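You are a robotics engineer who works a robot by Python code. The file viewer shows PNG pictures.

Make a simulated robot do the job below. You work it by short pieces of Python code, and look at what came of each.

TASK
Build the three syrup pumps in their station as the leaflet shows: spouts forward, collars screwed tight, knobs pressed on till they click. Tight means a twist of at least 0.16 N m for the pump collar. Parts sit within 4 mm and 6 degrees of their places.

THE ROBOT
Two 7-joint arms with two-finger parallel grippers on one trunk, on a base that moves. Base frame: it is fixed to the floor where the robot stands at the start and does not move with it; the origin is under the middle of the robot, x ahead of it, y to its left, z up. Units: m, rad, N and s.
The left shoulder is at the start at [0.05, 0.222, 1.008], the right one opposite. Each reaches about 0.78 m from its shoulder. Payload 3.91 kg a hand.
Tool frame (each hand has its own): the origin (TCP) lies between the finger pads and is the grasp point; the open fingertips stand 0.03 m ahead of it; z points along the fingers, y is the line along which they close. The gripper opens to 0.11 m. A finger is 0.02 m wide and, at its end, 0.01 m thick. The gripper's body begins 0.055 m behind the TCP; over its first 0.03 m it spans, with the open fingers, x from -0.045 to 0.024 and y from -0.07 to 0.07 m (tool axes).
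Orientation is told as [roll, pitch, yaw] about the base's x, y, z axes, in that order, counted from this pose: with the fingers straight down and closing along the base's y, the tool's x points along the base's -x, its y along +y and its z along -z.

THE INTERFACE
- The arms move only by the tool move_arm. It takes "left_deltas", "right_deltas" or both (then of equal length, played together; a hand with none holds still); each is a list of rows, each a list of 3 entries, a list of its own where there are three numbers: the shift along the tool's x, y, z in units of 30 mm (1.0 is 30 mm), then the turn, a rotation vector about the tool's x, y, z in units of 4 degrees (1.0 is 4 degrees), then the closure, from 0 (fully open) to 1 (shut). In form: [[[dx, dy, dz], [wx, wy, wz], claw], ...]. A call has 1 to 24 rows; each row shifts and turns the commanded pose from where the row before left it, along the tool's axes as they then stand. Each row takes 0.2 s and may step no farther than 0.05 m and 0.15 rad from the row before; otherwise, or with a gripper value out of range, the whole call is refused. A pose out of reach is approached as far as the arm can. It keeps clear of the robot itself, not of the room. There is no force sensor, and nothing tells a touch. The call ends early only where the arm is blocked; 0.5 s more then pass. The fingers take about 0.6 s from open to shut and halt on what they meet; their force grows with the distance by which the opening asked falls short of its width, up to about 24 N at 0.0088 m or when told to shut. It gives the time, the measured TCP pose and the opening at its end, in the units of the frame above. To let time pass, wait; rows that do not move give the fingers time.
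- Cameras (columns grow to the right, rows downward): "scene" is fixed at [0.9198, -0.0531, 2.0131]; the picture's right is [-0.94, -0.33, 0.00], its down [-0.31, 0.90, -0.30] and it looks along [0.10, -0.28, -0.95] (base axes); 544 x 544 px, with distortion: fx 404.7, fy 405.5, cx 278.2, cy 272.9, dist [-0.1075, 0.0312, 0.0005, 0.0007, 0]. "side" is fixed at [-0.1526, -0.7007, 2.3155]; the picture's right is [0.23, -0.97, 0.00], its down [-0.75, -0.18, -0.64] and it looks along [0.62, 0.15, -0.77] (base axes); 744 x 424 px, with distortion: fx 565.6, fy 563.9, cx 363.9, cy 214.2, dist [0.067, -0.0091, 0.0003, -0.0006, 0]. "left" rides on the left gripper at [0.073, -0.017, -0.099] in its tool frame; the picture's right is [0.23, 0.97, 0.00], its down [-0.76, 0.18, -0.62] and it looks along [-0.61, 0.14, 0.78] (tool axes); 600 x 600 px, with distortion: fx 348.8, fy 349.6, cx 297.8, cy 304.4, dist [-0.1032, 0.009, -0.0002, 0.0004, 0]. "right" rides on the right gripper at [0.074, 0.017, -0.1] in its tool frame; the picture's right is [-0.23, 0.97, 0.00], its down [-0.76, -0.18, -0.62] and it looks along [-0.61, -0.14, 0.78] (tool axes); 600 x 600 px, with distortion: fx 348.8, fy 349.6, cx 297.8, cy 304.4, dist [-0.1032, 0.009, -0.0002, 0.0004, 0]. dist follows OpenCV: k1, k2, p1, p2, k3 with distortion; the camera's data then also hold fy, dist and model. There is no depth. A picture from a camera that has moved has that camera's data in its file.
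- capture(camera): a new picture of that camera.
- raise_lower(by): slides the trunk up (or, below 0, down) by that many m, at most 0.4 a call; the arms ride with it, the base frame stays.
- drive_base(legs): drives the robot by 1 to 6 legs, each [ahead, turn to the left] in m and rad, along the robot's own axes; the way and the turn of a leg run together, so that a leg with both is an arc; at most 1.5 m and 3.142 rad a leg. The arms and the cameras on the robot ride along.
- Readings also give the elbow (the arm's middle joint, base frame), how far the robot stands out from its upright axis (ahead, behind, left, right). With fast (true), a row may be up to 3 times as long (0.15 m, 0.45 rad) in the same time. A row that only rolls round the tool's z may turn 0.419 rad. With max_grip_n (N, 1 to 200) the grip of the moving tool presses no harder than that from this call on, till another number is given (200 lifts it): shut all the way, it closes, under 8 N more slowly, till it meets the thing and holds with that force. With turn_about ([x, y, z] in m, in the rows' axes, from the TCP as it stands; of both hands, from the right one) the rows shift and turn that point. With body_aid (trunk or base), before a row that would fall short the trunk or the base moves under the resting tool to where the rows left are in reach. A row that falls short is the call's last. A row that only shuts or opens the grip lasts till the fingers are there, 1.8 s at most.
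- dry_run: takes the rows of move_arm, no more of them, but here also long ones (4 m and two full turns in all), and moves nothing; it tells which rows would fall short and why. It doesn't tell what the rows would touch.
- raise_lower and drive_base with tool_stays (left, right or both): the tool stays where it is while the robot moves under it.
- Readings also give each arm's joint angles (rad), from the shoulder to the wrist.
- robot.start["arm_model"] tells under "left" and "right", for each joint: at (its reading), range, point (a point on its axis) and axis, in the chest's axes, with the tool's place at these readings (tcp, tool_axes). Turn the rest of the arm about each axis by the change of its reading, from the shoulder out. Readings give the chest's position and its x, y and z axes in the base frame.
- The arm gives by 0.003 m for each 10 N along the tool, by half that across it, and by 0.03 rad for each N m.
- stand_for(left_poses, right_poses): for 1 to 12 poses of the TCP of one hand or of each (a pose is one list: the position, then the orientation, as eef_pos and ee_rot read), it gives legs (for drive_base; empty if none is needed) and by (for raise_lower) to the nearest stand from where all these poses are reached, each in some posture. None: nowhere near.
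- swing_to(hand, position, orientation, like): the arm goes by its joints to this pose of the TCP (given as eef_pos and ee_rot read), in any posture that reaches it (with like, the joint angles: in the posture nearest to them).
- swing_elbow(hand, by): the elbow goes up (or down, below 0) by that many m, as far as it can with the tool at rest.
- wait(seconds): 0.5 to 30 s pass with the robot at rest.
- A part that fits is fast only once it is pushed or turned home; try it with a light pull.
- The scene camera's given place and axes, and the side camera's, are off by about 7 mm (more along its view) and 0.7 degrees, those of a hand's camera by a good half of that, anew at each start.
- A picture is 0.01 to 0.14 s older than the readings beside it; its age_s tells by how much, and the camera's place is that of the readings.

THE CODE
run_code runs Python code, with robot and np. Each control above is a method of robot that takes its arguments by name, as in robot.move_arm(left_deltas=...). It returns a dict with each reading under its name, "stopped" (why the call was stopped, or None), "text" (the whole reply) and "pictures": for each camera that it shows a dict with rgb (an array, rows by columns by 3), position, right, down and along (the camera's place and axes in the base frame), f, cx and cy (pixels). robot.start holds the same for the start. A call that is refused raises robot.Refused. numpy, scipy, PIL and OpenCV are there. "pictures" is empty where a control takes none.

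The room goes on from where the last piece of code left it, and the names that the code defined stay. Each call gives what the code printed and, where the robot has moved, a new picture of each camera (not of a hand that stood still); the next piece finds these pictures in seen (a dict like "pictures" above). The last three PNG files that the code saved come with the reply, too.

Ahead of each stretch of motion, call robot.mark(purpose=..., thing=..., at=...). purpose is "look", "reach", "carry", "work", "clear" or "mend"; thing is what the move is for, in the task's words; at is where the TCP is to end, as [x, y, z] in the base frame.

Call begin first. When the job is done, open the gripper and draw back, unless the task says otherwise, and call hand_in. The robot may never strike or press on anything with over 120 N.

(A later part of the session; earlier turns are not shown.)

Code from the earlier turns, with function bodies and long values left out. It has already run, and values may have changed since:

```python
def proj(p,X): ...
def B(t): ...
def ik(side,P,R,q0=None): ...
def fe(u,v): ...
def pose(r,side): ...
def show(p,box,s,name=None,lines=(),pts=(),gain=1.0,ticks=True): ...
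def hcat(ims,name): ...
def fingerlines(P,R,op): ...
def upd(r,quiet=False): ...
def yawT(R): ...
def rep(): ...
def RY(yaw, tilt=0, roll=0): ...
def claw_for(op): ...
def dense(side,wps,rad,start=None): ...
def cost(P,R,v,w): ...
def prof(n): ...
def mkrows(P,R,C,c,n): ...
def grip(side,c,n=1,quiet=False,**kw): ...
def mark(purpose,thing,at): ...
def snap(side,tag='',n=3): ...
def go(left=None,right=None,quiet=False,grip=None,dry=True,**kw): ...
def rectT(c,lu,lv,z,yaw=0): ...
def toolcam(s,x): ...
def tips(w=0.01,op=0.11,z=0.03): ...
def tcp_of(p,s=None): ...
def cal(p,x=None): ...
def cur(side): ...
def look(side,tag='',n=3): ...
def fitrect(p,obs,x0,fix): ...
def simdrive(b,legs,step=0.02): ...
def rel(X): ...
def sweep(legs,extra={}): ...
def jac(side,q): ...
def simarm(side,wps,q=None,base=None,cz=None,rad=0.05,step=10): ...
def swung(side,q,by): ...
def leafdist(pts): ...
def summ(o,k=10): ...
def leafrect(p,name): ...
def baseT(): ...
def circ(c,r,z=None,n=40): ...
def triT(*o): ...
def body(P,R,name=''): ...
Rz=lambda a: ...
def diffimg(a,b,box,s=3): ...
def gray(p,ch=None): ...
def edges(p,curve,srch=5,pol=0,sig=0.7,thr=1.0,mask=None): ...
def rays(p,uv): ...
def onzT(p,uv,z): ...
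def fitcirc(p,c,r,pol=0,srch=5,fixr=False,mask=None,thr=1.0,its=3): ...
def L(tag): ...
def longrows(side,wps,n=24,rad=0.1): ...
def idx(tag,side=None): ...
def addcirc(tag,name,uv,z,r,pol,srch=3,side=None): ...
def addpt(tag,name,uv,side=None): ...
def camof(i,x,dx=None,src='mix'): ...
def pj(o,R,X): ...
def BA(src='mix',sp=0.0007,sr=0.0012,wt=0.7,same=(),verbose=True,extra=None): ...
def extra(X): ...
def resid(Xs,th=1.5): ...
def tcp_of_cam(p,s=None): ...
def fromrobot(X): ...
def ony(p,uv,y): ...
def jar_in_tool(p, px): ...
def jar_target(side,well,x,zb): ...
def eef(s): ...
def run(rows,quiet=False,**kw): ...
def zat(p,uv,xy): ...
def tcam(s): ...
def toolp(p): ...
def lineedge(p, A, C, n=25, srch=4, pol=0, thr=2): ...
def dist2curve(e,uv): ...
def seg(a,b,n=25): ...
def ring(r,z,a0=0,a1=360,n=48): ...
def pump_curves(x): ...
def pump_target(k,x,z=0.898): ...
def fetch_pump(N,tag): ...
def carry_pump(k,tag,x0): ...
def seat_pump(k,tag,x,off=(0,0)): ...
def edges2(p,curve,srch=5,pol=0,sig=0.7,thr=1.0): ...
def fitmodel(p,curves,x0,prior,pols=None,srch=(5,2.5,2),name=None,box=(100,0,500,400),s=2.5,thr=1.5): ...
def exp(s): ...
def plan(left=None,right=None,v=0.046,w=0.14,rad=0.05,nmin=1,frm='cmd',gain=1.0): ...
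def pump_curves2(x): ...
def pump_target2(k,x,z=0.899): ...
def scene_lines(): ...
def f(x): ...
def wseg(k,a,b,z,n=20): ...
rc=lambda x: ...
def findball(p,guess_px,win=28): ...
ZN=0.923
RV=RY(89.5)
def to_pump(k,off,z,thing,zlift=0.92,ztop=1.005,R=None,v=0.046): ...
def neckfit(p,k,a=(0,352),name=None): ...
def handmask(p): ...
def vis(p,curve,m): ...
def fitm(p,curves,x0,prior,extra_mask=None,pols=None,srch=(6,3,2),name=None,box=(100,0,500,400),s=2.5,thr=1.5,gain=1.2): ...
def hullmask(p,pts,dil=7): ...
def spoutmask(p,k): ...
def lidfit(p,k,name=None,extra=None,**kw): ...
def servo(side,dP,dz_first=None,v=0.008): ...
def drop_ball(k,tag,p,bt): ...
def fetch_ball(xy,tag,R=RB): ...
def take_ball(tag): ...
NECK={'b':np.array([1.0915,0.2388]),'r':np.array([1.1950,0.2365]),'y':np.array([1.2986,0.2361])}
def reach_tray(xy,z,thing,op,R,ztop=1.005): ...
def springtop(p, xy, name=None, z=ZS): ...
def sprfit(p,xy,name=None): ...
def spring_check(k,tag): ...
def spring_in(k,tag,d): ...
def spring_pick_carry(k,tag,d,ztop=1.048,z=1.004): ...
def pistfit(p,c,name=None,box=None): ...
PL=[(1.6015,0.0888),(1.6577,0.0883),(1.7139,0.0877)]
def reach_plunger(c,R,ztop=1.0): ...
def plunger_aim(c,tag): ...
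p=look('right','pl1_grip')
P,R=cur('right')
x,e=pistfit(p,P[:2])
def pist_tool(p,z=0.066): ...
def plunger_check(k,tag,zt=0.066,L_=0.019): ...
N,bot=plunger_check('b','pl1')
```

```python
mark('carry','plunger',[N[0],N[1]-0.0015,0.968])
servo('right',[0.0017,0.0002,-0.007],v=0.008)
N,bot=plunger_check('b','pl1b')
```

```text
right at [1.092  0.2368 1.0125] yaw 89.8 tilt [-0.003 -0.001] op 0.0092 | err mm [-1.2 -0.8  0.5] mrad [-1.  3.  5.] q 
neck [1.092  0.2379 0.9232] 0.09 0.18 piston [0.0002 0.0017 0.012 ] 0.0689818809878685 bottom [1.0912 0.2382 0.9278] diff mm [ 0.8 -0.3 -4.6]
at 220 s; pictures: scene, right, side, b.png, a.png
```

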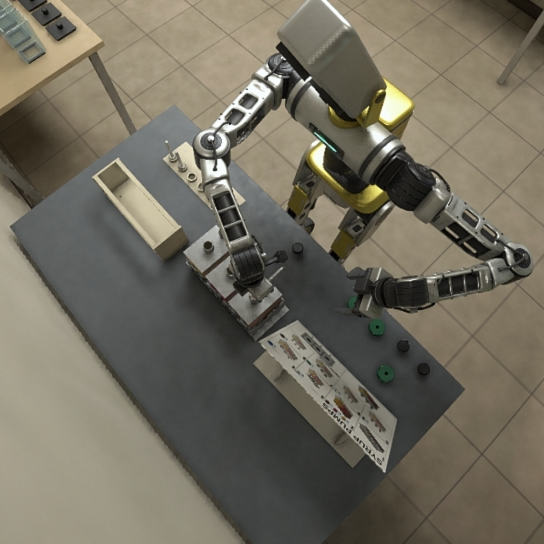

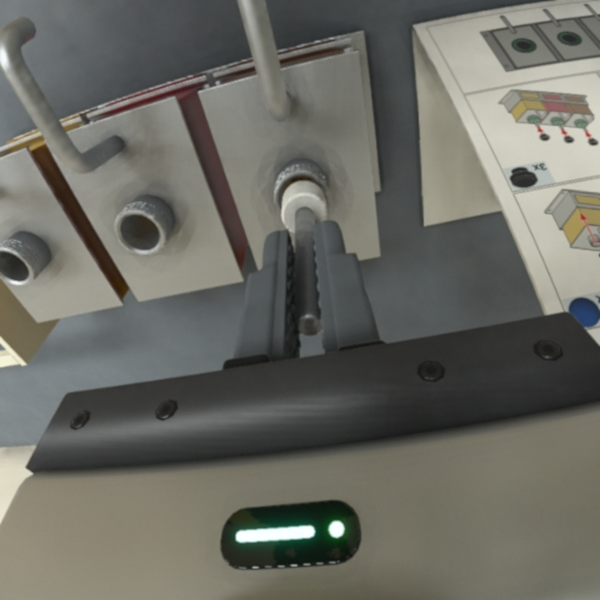

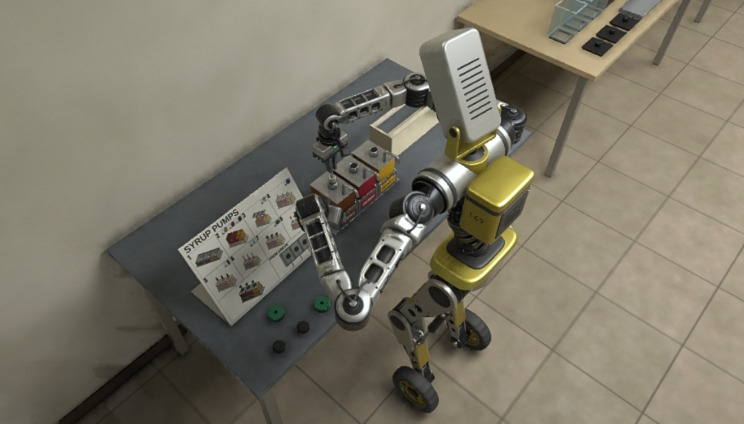

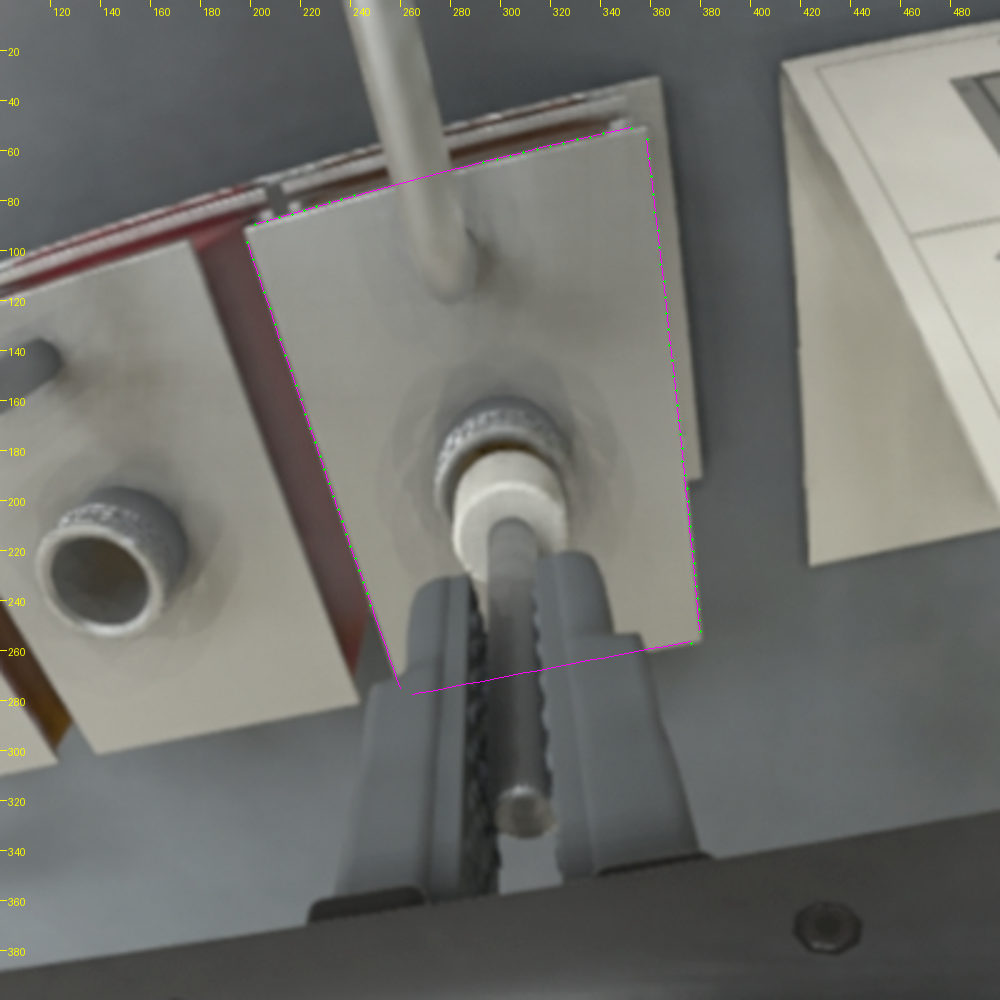

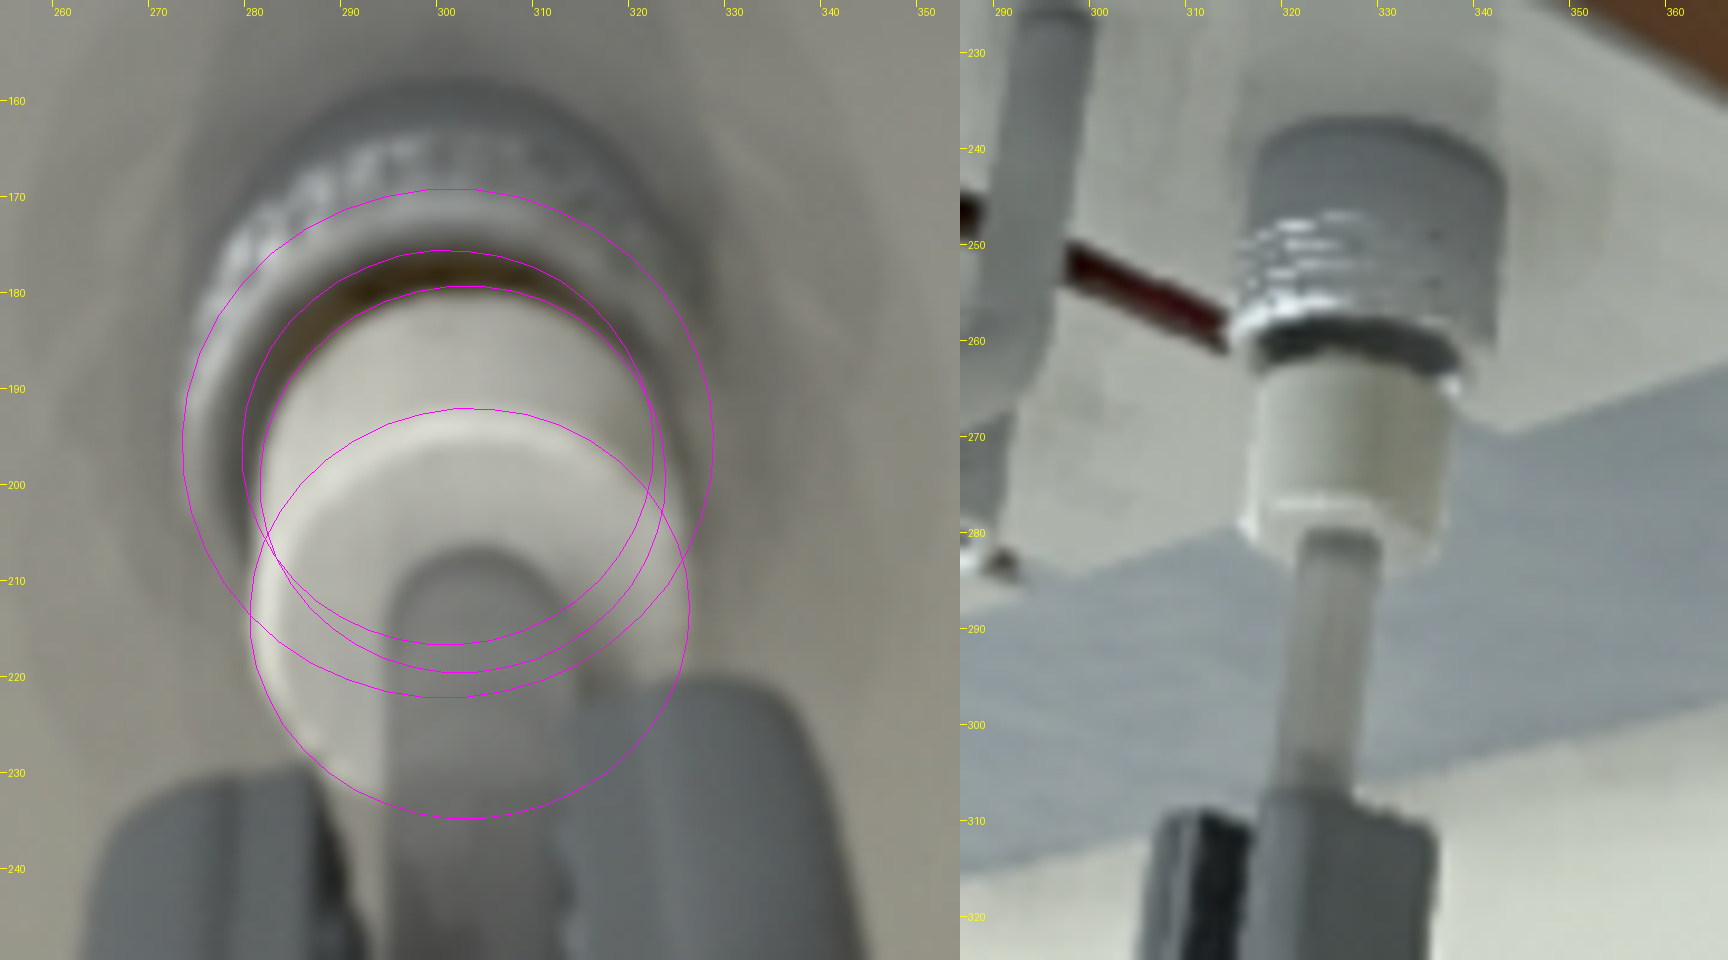

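```python
def plunger_in(k,tag,d,depth=0.040,release=True):
    P,R=cur('right');p0=look('right',tag+'_0')
    servo('right',[d[0],d[1],d[2]-depth],dz_first=-0.002,v=0.011)
    p=look('right',tag+'_in')
    g=lambda q:q['rgb'][305:345,290:328].astype(float).mean(2)
    cc=np.corrcoef(g(p0).ravel(),g(p).ravel())[0,1];print('corr',cc)
    ims=[show(p0,(240,160,370,360),4,gain=1.2),show(p,(240,160,370,360),4,gain=1.2)]
    if cc>0.7 and release:
        mark('clear','plunger',cur('right')[0])
        grip('right',claw_for(0.030),quiet=True)
        p=look('right',tag+'_rel');ims.append(show(p,(240,160,370,360),4,gain=1.2))
    hcat(ims,'a.png')
    pl=look('left',tag+'_in_L');c=proj(pl,B([*NECK[k],ZN]))[0].round().astype(int)
    show(pl,(c[0]-50,c[1]-35,c[0]+50,c[1]+85),8,'b.png',gain=1.3)
    return cc
plunger_in('b','pl1',(0.0006,-0.0003,-0.0046))
```

```text
right at [1.0933 0.237  0.9678] yaw 89.8 tilt [-0.002 -0.002] op 0.0092 | err mm [-0.4 -0.3  0.4] mrad [-2.  2.  4.] q 
corr 0.9913727576254946
right at [1.0933 0.237  0.9678] yaw 89.8 tilt [-0.002 -0.002] op 0.0304 | err mm [-0.4 -0.3  0.4] mrad [-2.  2.  4.] q
at 222 s; pictures: scene, right, side, a.png, b.png
```

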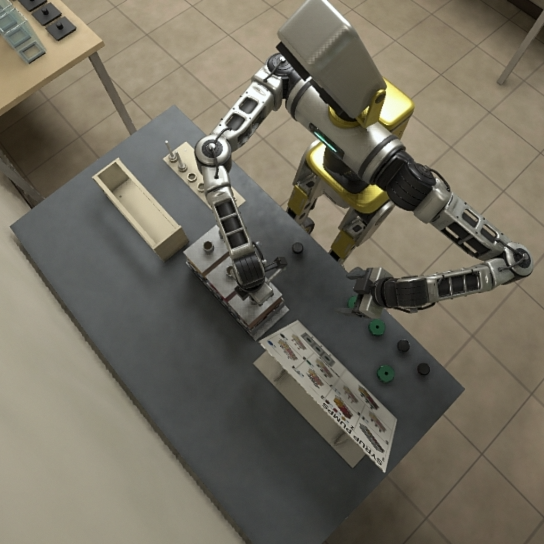

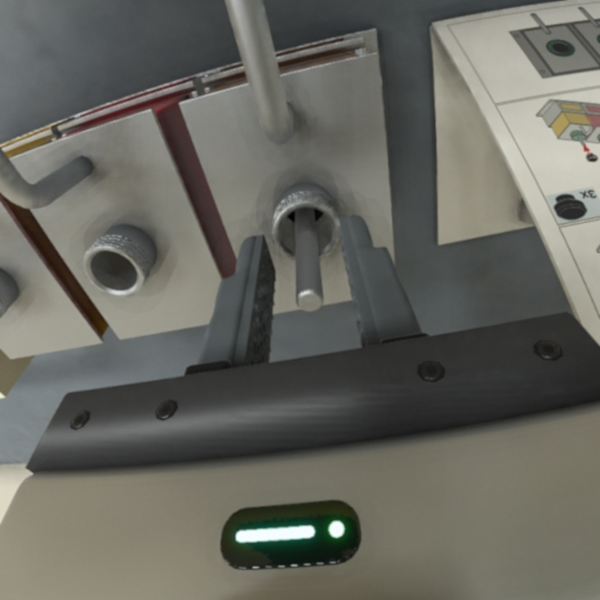

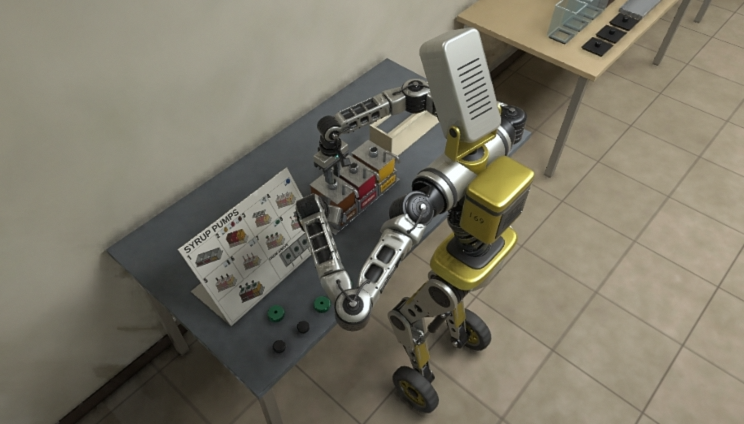

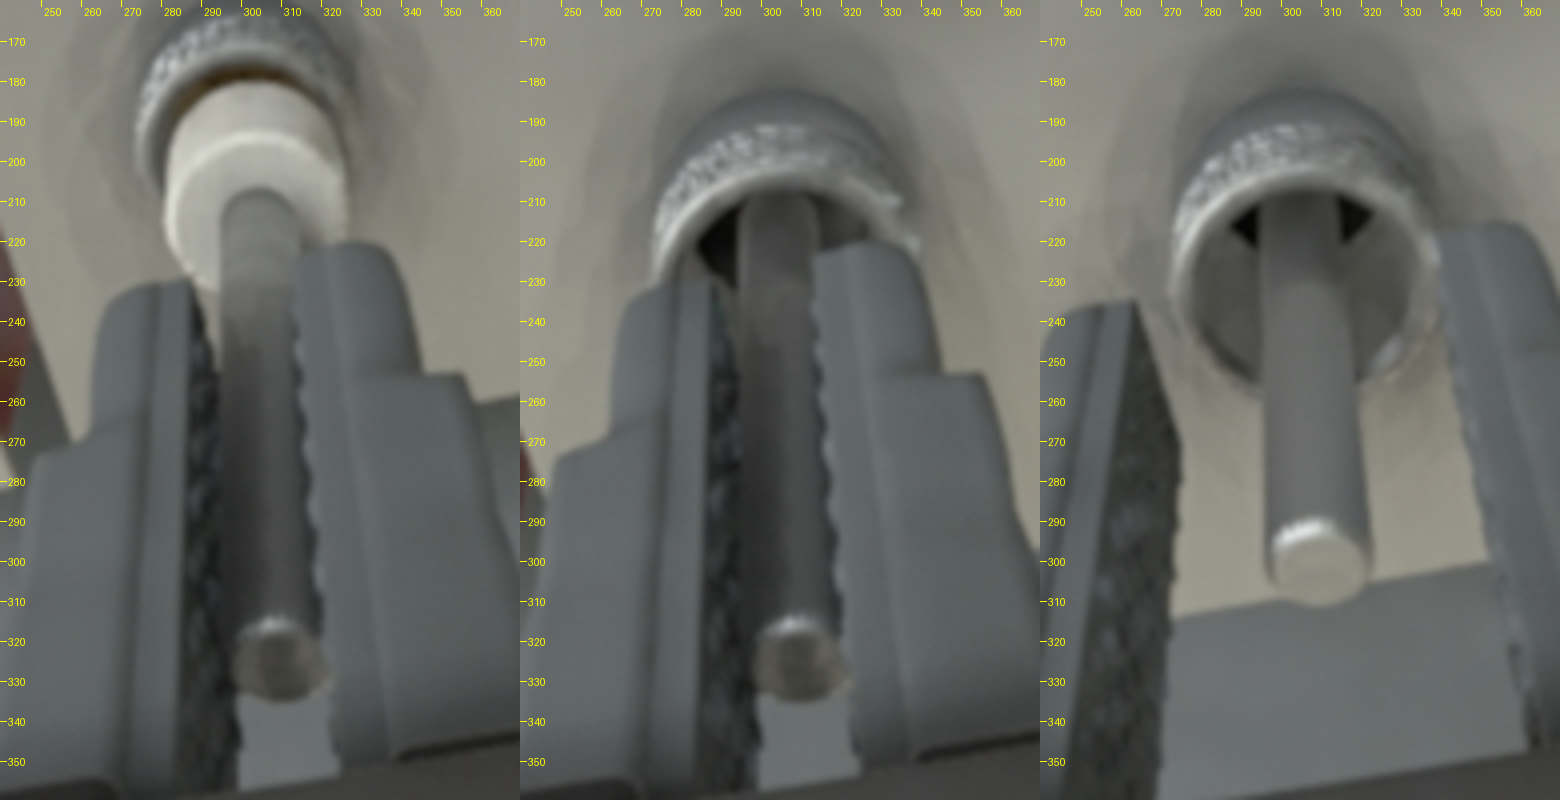

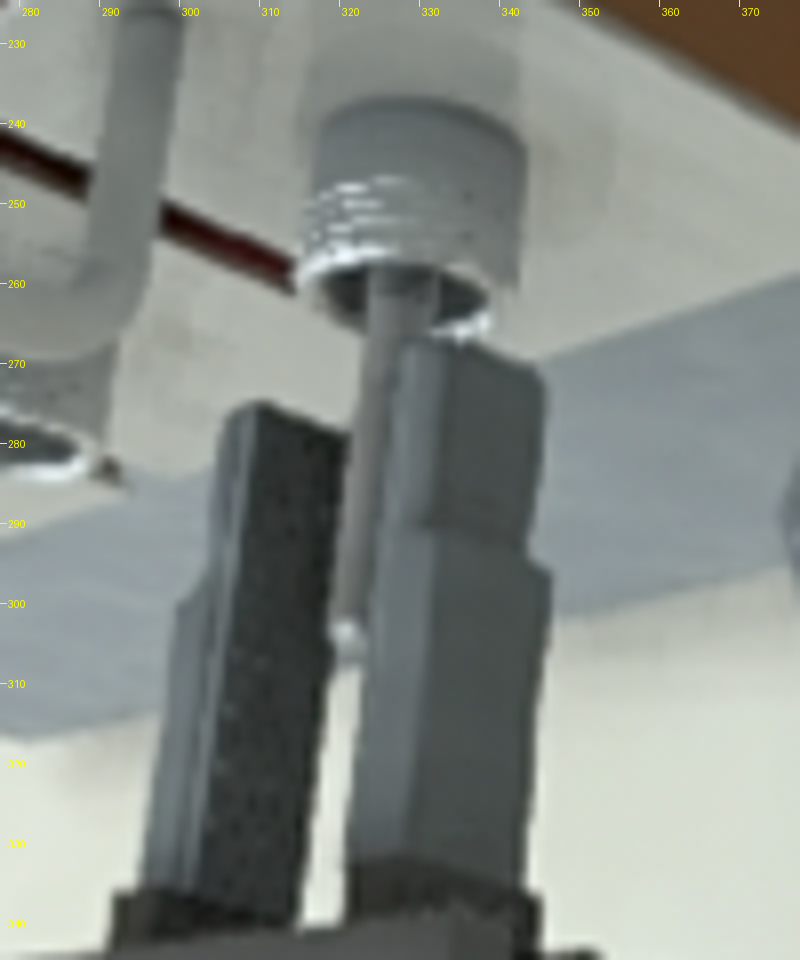

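```python
X,e=triT((L('pl1_rel'),(309.5,301.5)),(L('pl1_in_L'),(321.5,305.5)));print('rod top',X,e)
def reach_plunger(c,R,ztop=1.032):
    P,_=exp('right');mark('reach','plunger',[*c,0.848])
    go(right=[([P[0],P[1],ztop],None),([1.41,0.165,ztop],None),([c[0],c[1],0.985],R,claw_for(0.03)),([*c,0.906],R)],rad=[0.018,0.08,0.05],quiet=True)
PL[1]=(1.6577,0.0872)
reach_plunger(PL[1],RY(75))
cc,ct=plunger_aim(PL[1],'pl2')
```

```text
rod top [1.0916 0.2372 0.9785] [0.0005, 0.0005]
right at [1.6577 0.0886 0.9071] yaw 75.4 tilt [-0.0007  0.0012] op 0.0304 | err mm [-0.   1.4  1.1] mrad [1. 1. 7.] q 
TCP [1.6574 0.0886 0.9063] piston [1.6566 0.0885] 0.011637533800922306 0.10683981542631943 rod top [1.6569 0.0887 0.869 ] 0.0043376182918630326 0.12623849675885093 diff [-0.8 -0.1] [-0.4  0.1]
at 226 s; pictures: scene, right, side, a.png
```

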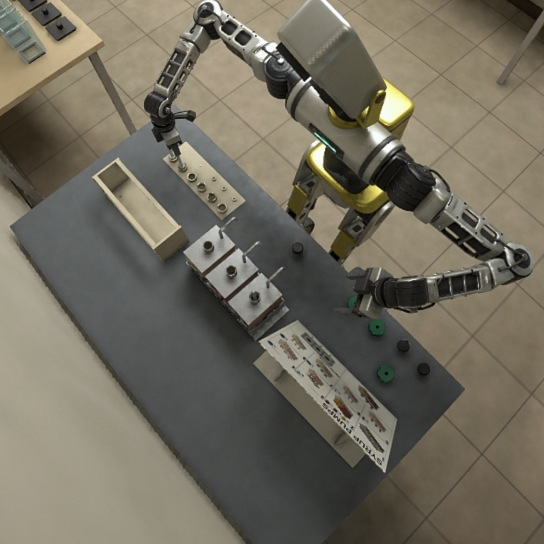

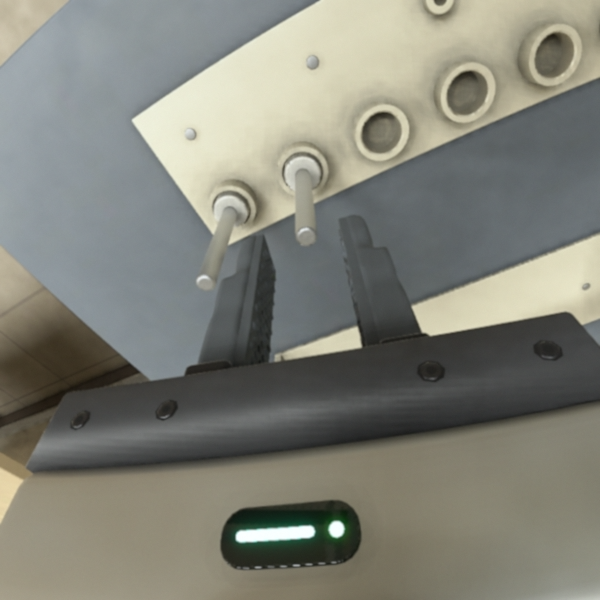

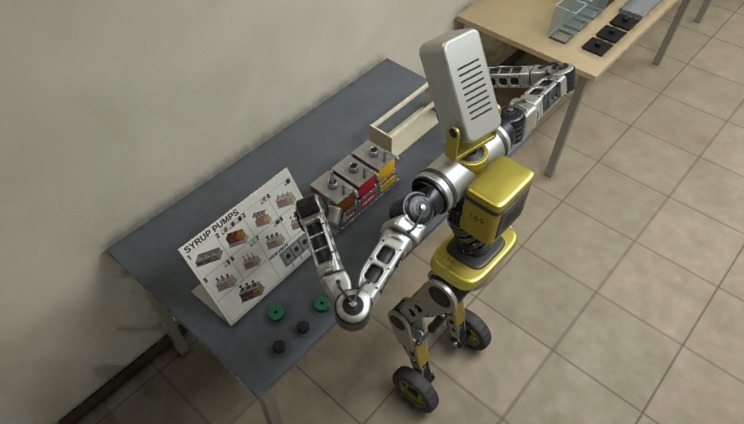

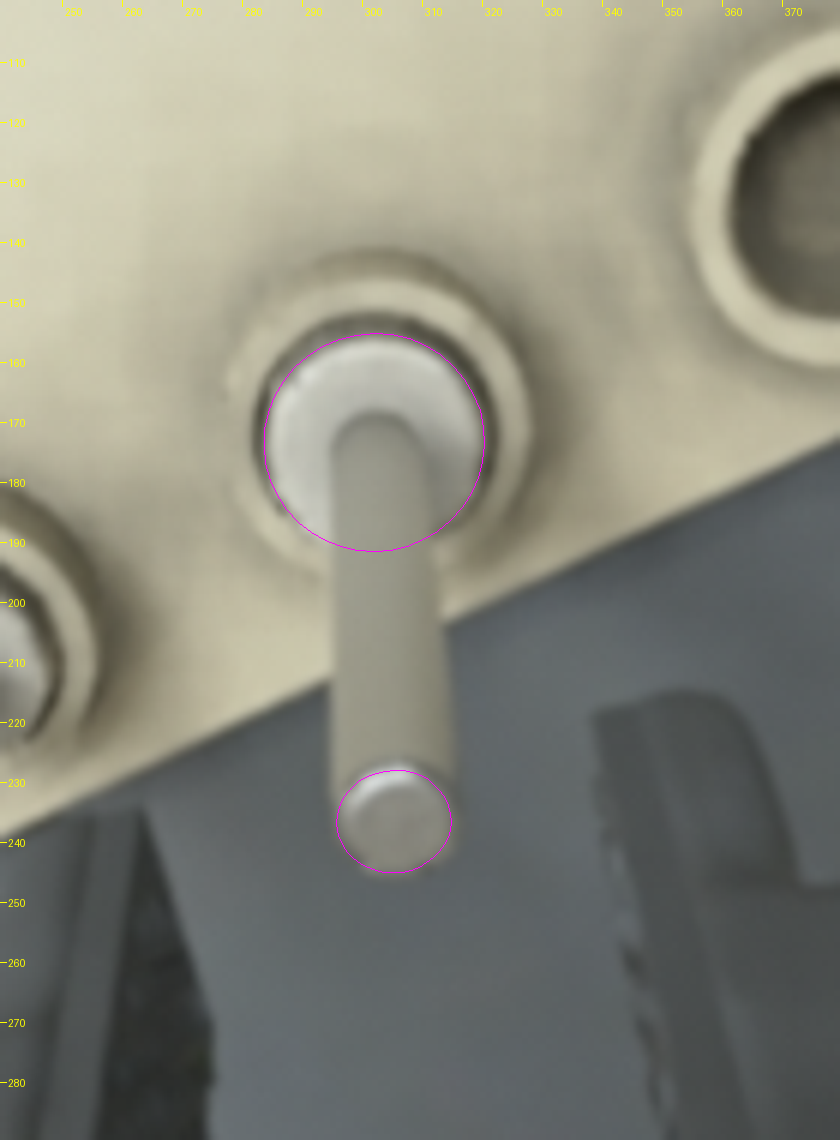

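```python
def plunger_pick_carry(k,tag,d,ztop=1.062,z=1.017):
    P,R=cur('right')
    servo('right',[d[0],d[1],0.8489-P[2]],v=0.022)
    r=grip('right',1.0,max_grip_n=12);assert 0.008<r['right_opening']<0.011
    p=look('right',tag+'_grip');P,R=cur('right');x,e=pistfit(p,P[:2]);off=R.T@np.array([x[0],x[1],0.783-P[2]]);print('off',off,e)
    Pt=to_pump(k,np.array([off[0],off[1],0]),z,'plunger',zlift=0.94,ztop=ztop)
    return plunger_check(k,tag,zt=off[2])+(off,)
N,bot,off=plunger_pick_carry('r','pl2',(-0.0005,0.0))
```

```text
right at [1.6573 0.0869 0.8485] yaw 75.3 tilt [-0.0005  0.0022] op 0.0304 | err mm [ 0.1 -0.3 -0.1] mrad [2. 0. 5.] q 
right at [1.6575 0.087  0.8484] yaw 75.3 tilt [-0.0005  0.0022] op 0.0092 | err mm [ 0.3 -0.2 -0.2] mrad [2. 0. 5.] q [1.325, 1.543, -1.857, 1.831, -1.728, 1.058, -2.576]
off [-0.0011 -0.0001  0.0653] 0.09029270452860876
right at [1.1922 0.232  1.0181] yaw 89.6 tilt [0.    0.001] op 0.0092 | err mm [-2.7 -3.4  1.1] mrad [ 1. -0.  2.] q [1.611, 0.182, -1.581, 1.44, -1.532, 1.574, -1.897]
neck [1.1943 0.2374 0.923 ] -0.41 0.1 piston [0.0003 0.0012 0.012 ] 0.09638710192742019 bottom [1.1922 0.2349 0.9317] diff mm [ 2.1  2.5 -8.7]
at 232 s; pictures: scene, right, side, b.png, a.png
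```

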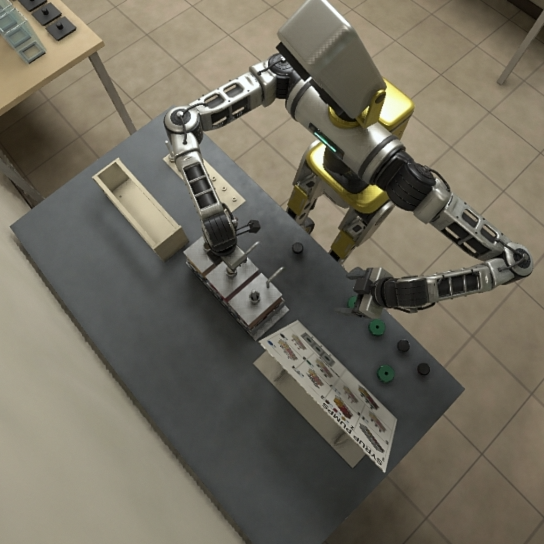

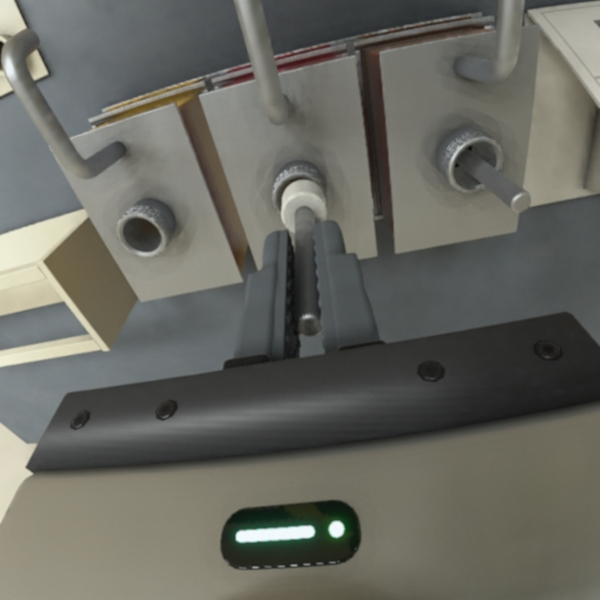

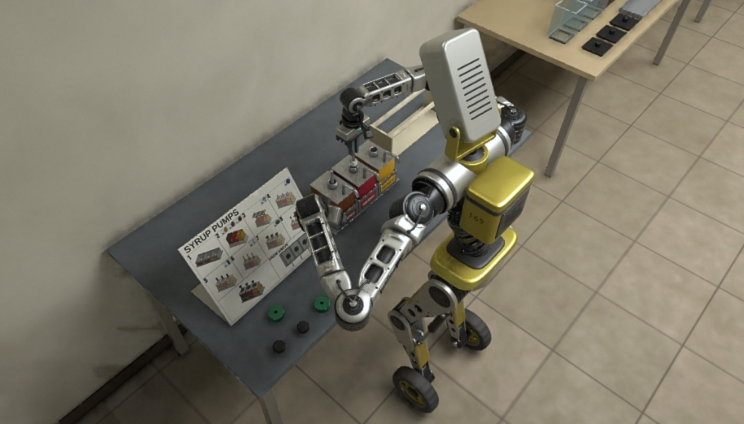

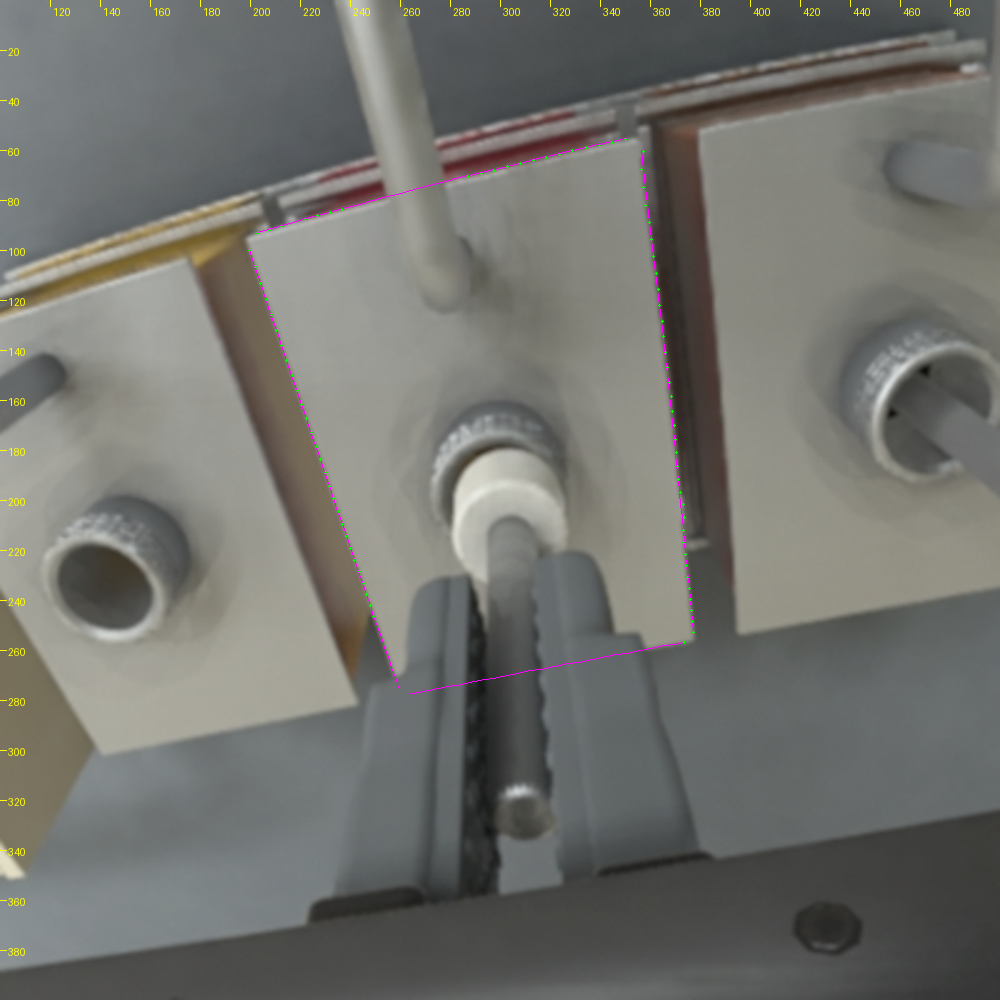

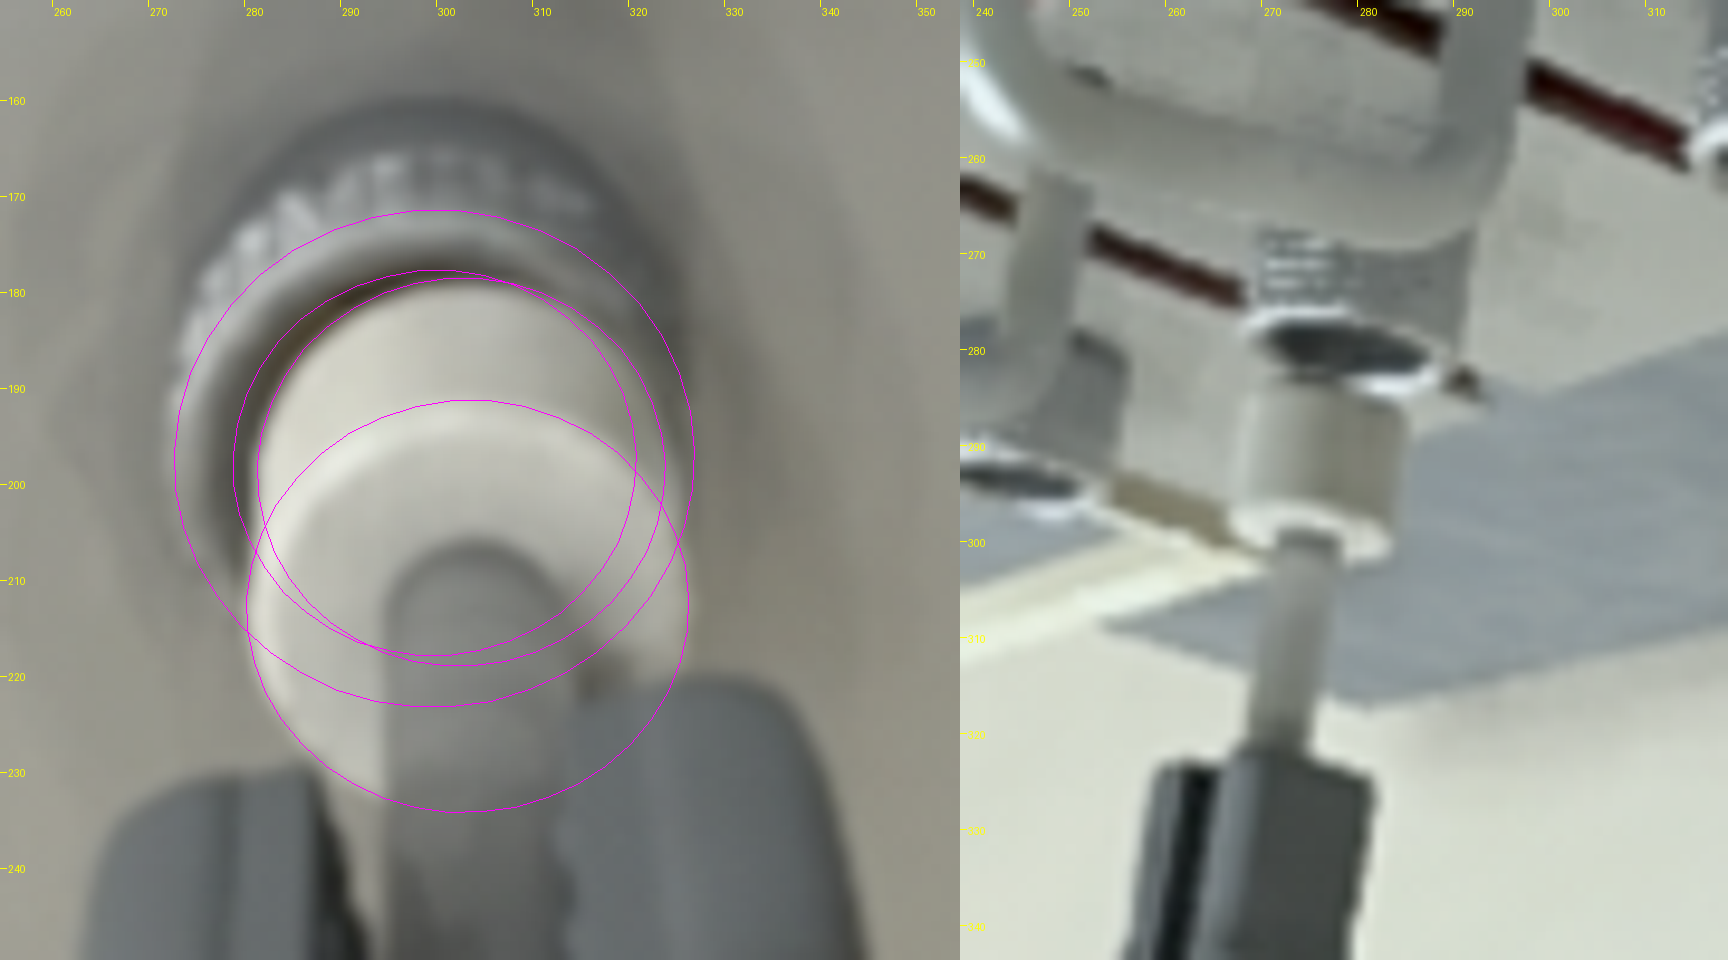

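```python
mark('carry','plunger',[N[0],N[1]-0.001,0.962])
servo('right',[0.0014,0.0015,-0.0042],v=0.008)
N,bot=plunger_check('r','pl2b',zt=off[2])
```

```text
right at [1.1936 0.2349 1.013 ] yaw 89.6 tilt [0.    0.001] op 0.0092 | err mm [-2.7 -2.   0.2] mrad [ 1. -0.  2.] q 
neck [1.1943 0.2357 0.9235] -0.43 0.09 piston [0.0002 0.0013 0.012 ] 0.0706190184885229 bottom [1.1935 0.2359 0.9281] diff mm [ 0.8 -0.2 -4.6]
at 232 s; pictures: scene, right, side, b.png, a.png
```

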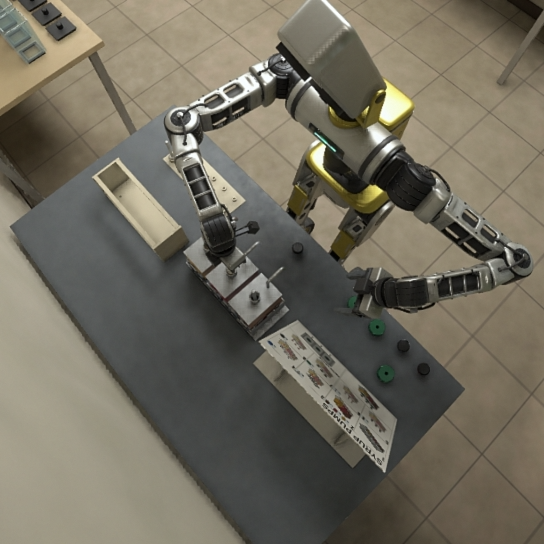

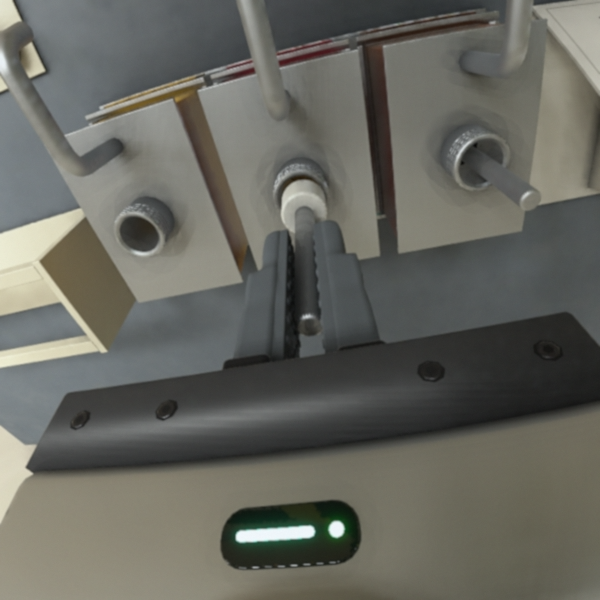

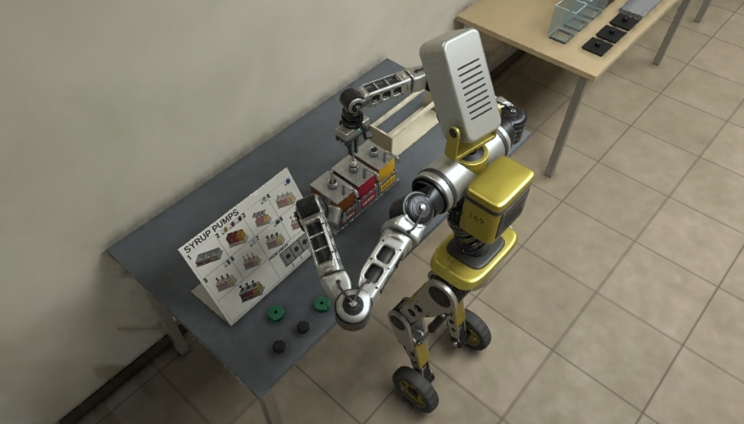

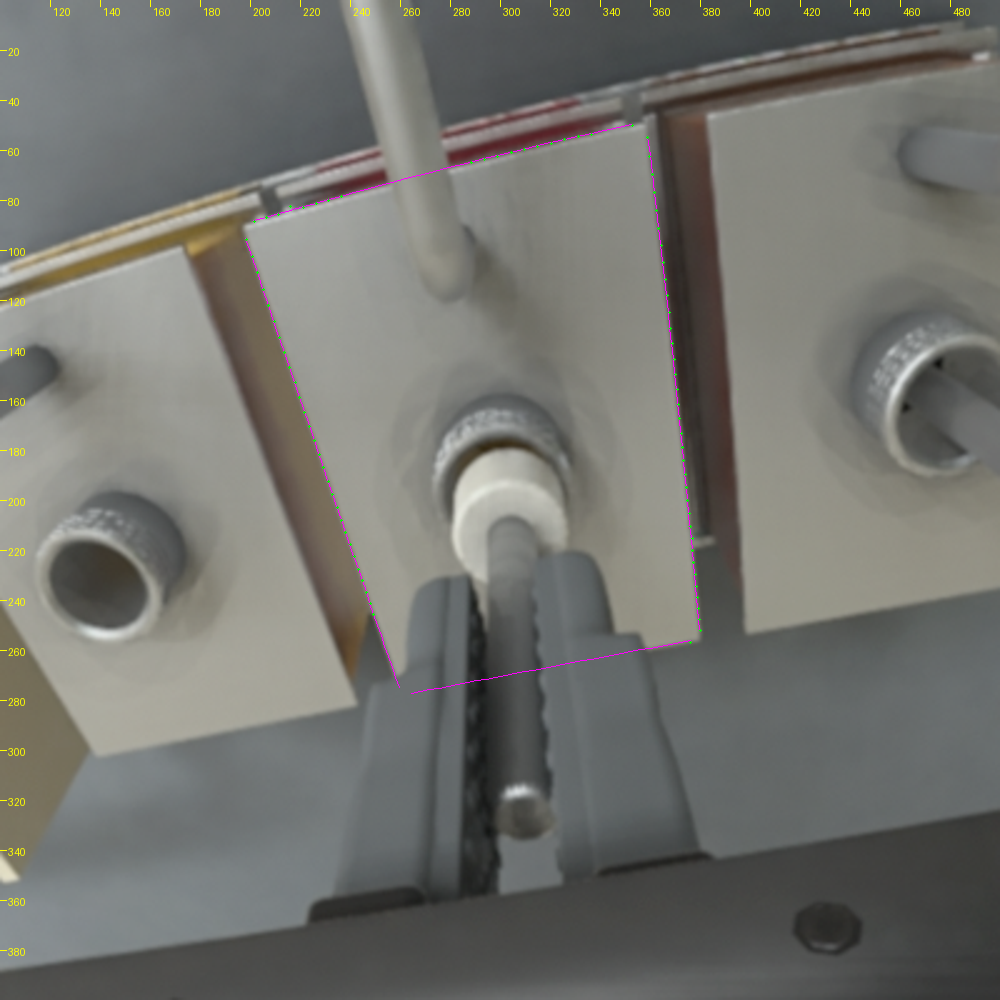

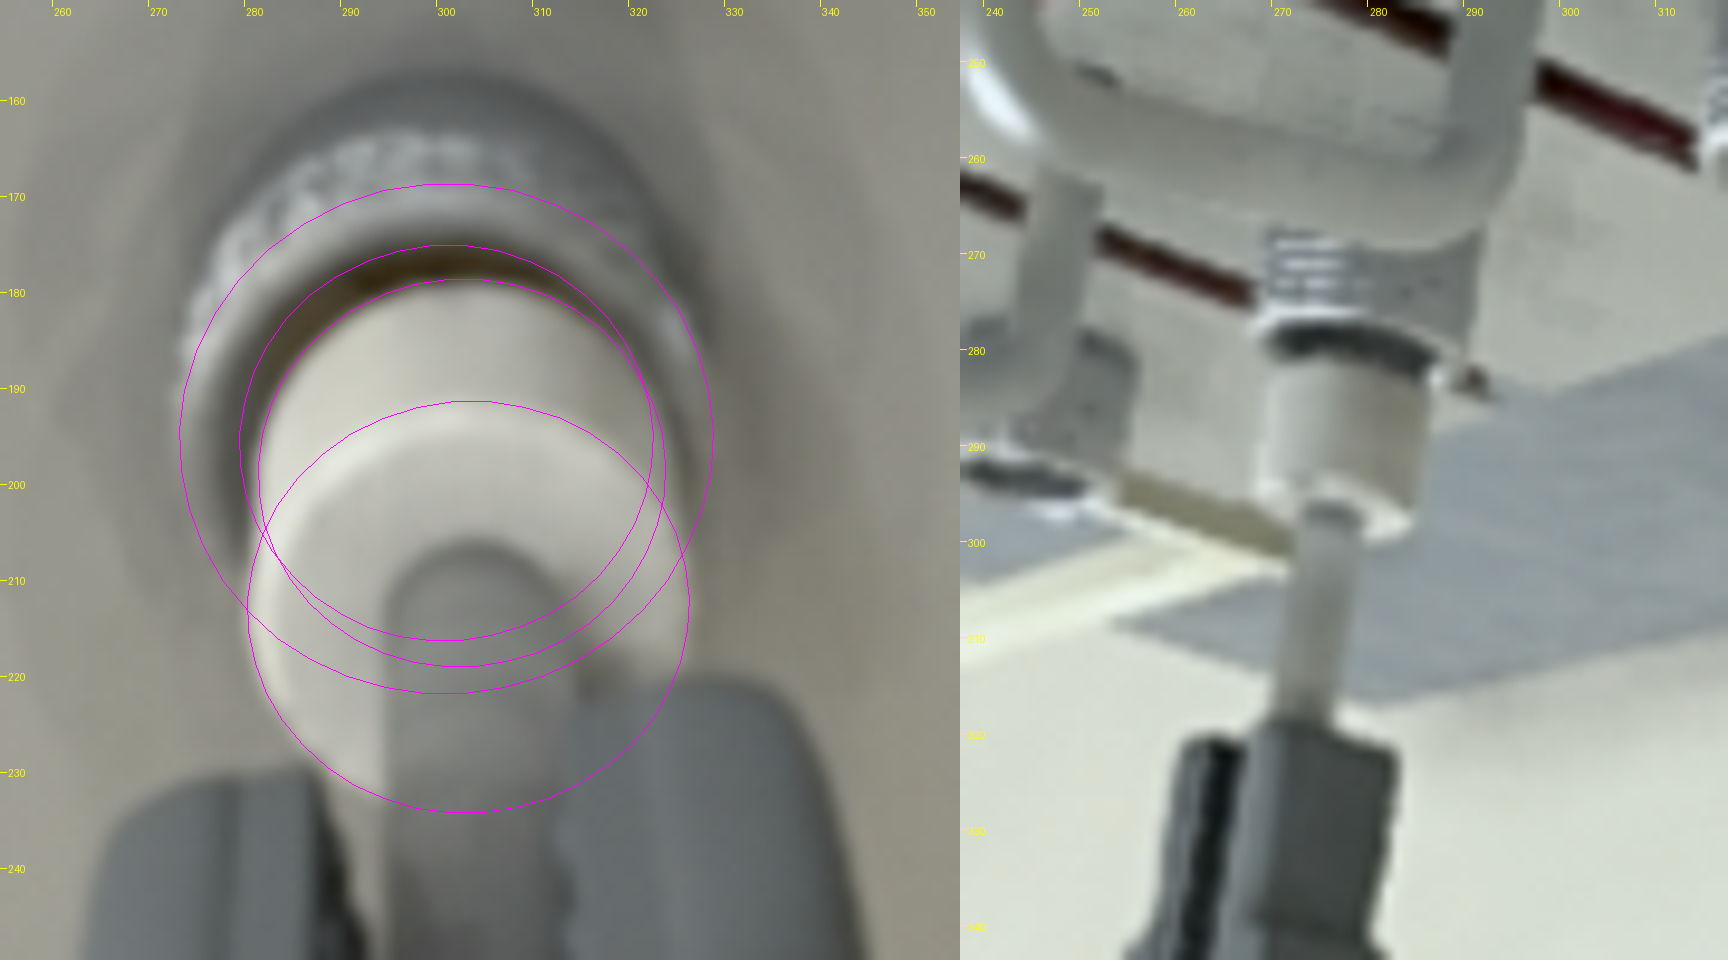

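```python
plunger_in('r','pl2',(0.0005,-0.0004,-0.0046),depth=0.047)
```

```text
right at [1.1959 0.2368 0.9624] yaw 89.6 tilt [-0.    -0.001] op 0.0092 | err mm [-0.8  0.3  1.2] mrad [-1.  0.  2.] q 
corr 0.9932503309384267
right at [1.1959 0.2368 0.9624] yaw 89.6 tilt [-0.    -0.001] op 0.0304 | err mm [-0.8  0.3  1.2] mrad [-1.  0.  2.] q
at 235 s; pictures: scene, right, side, a.png, b.png
```

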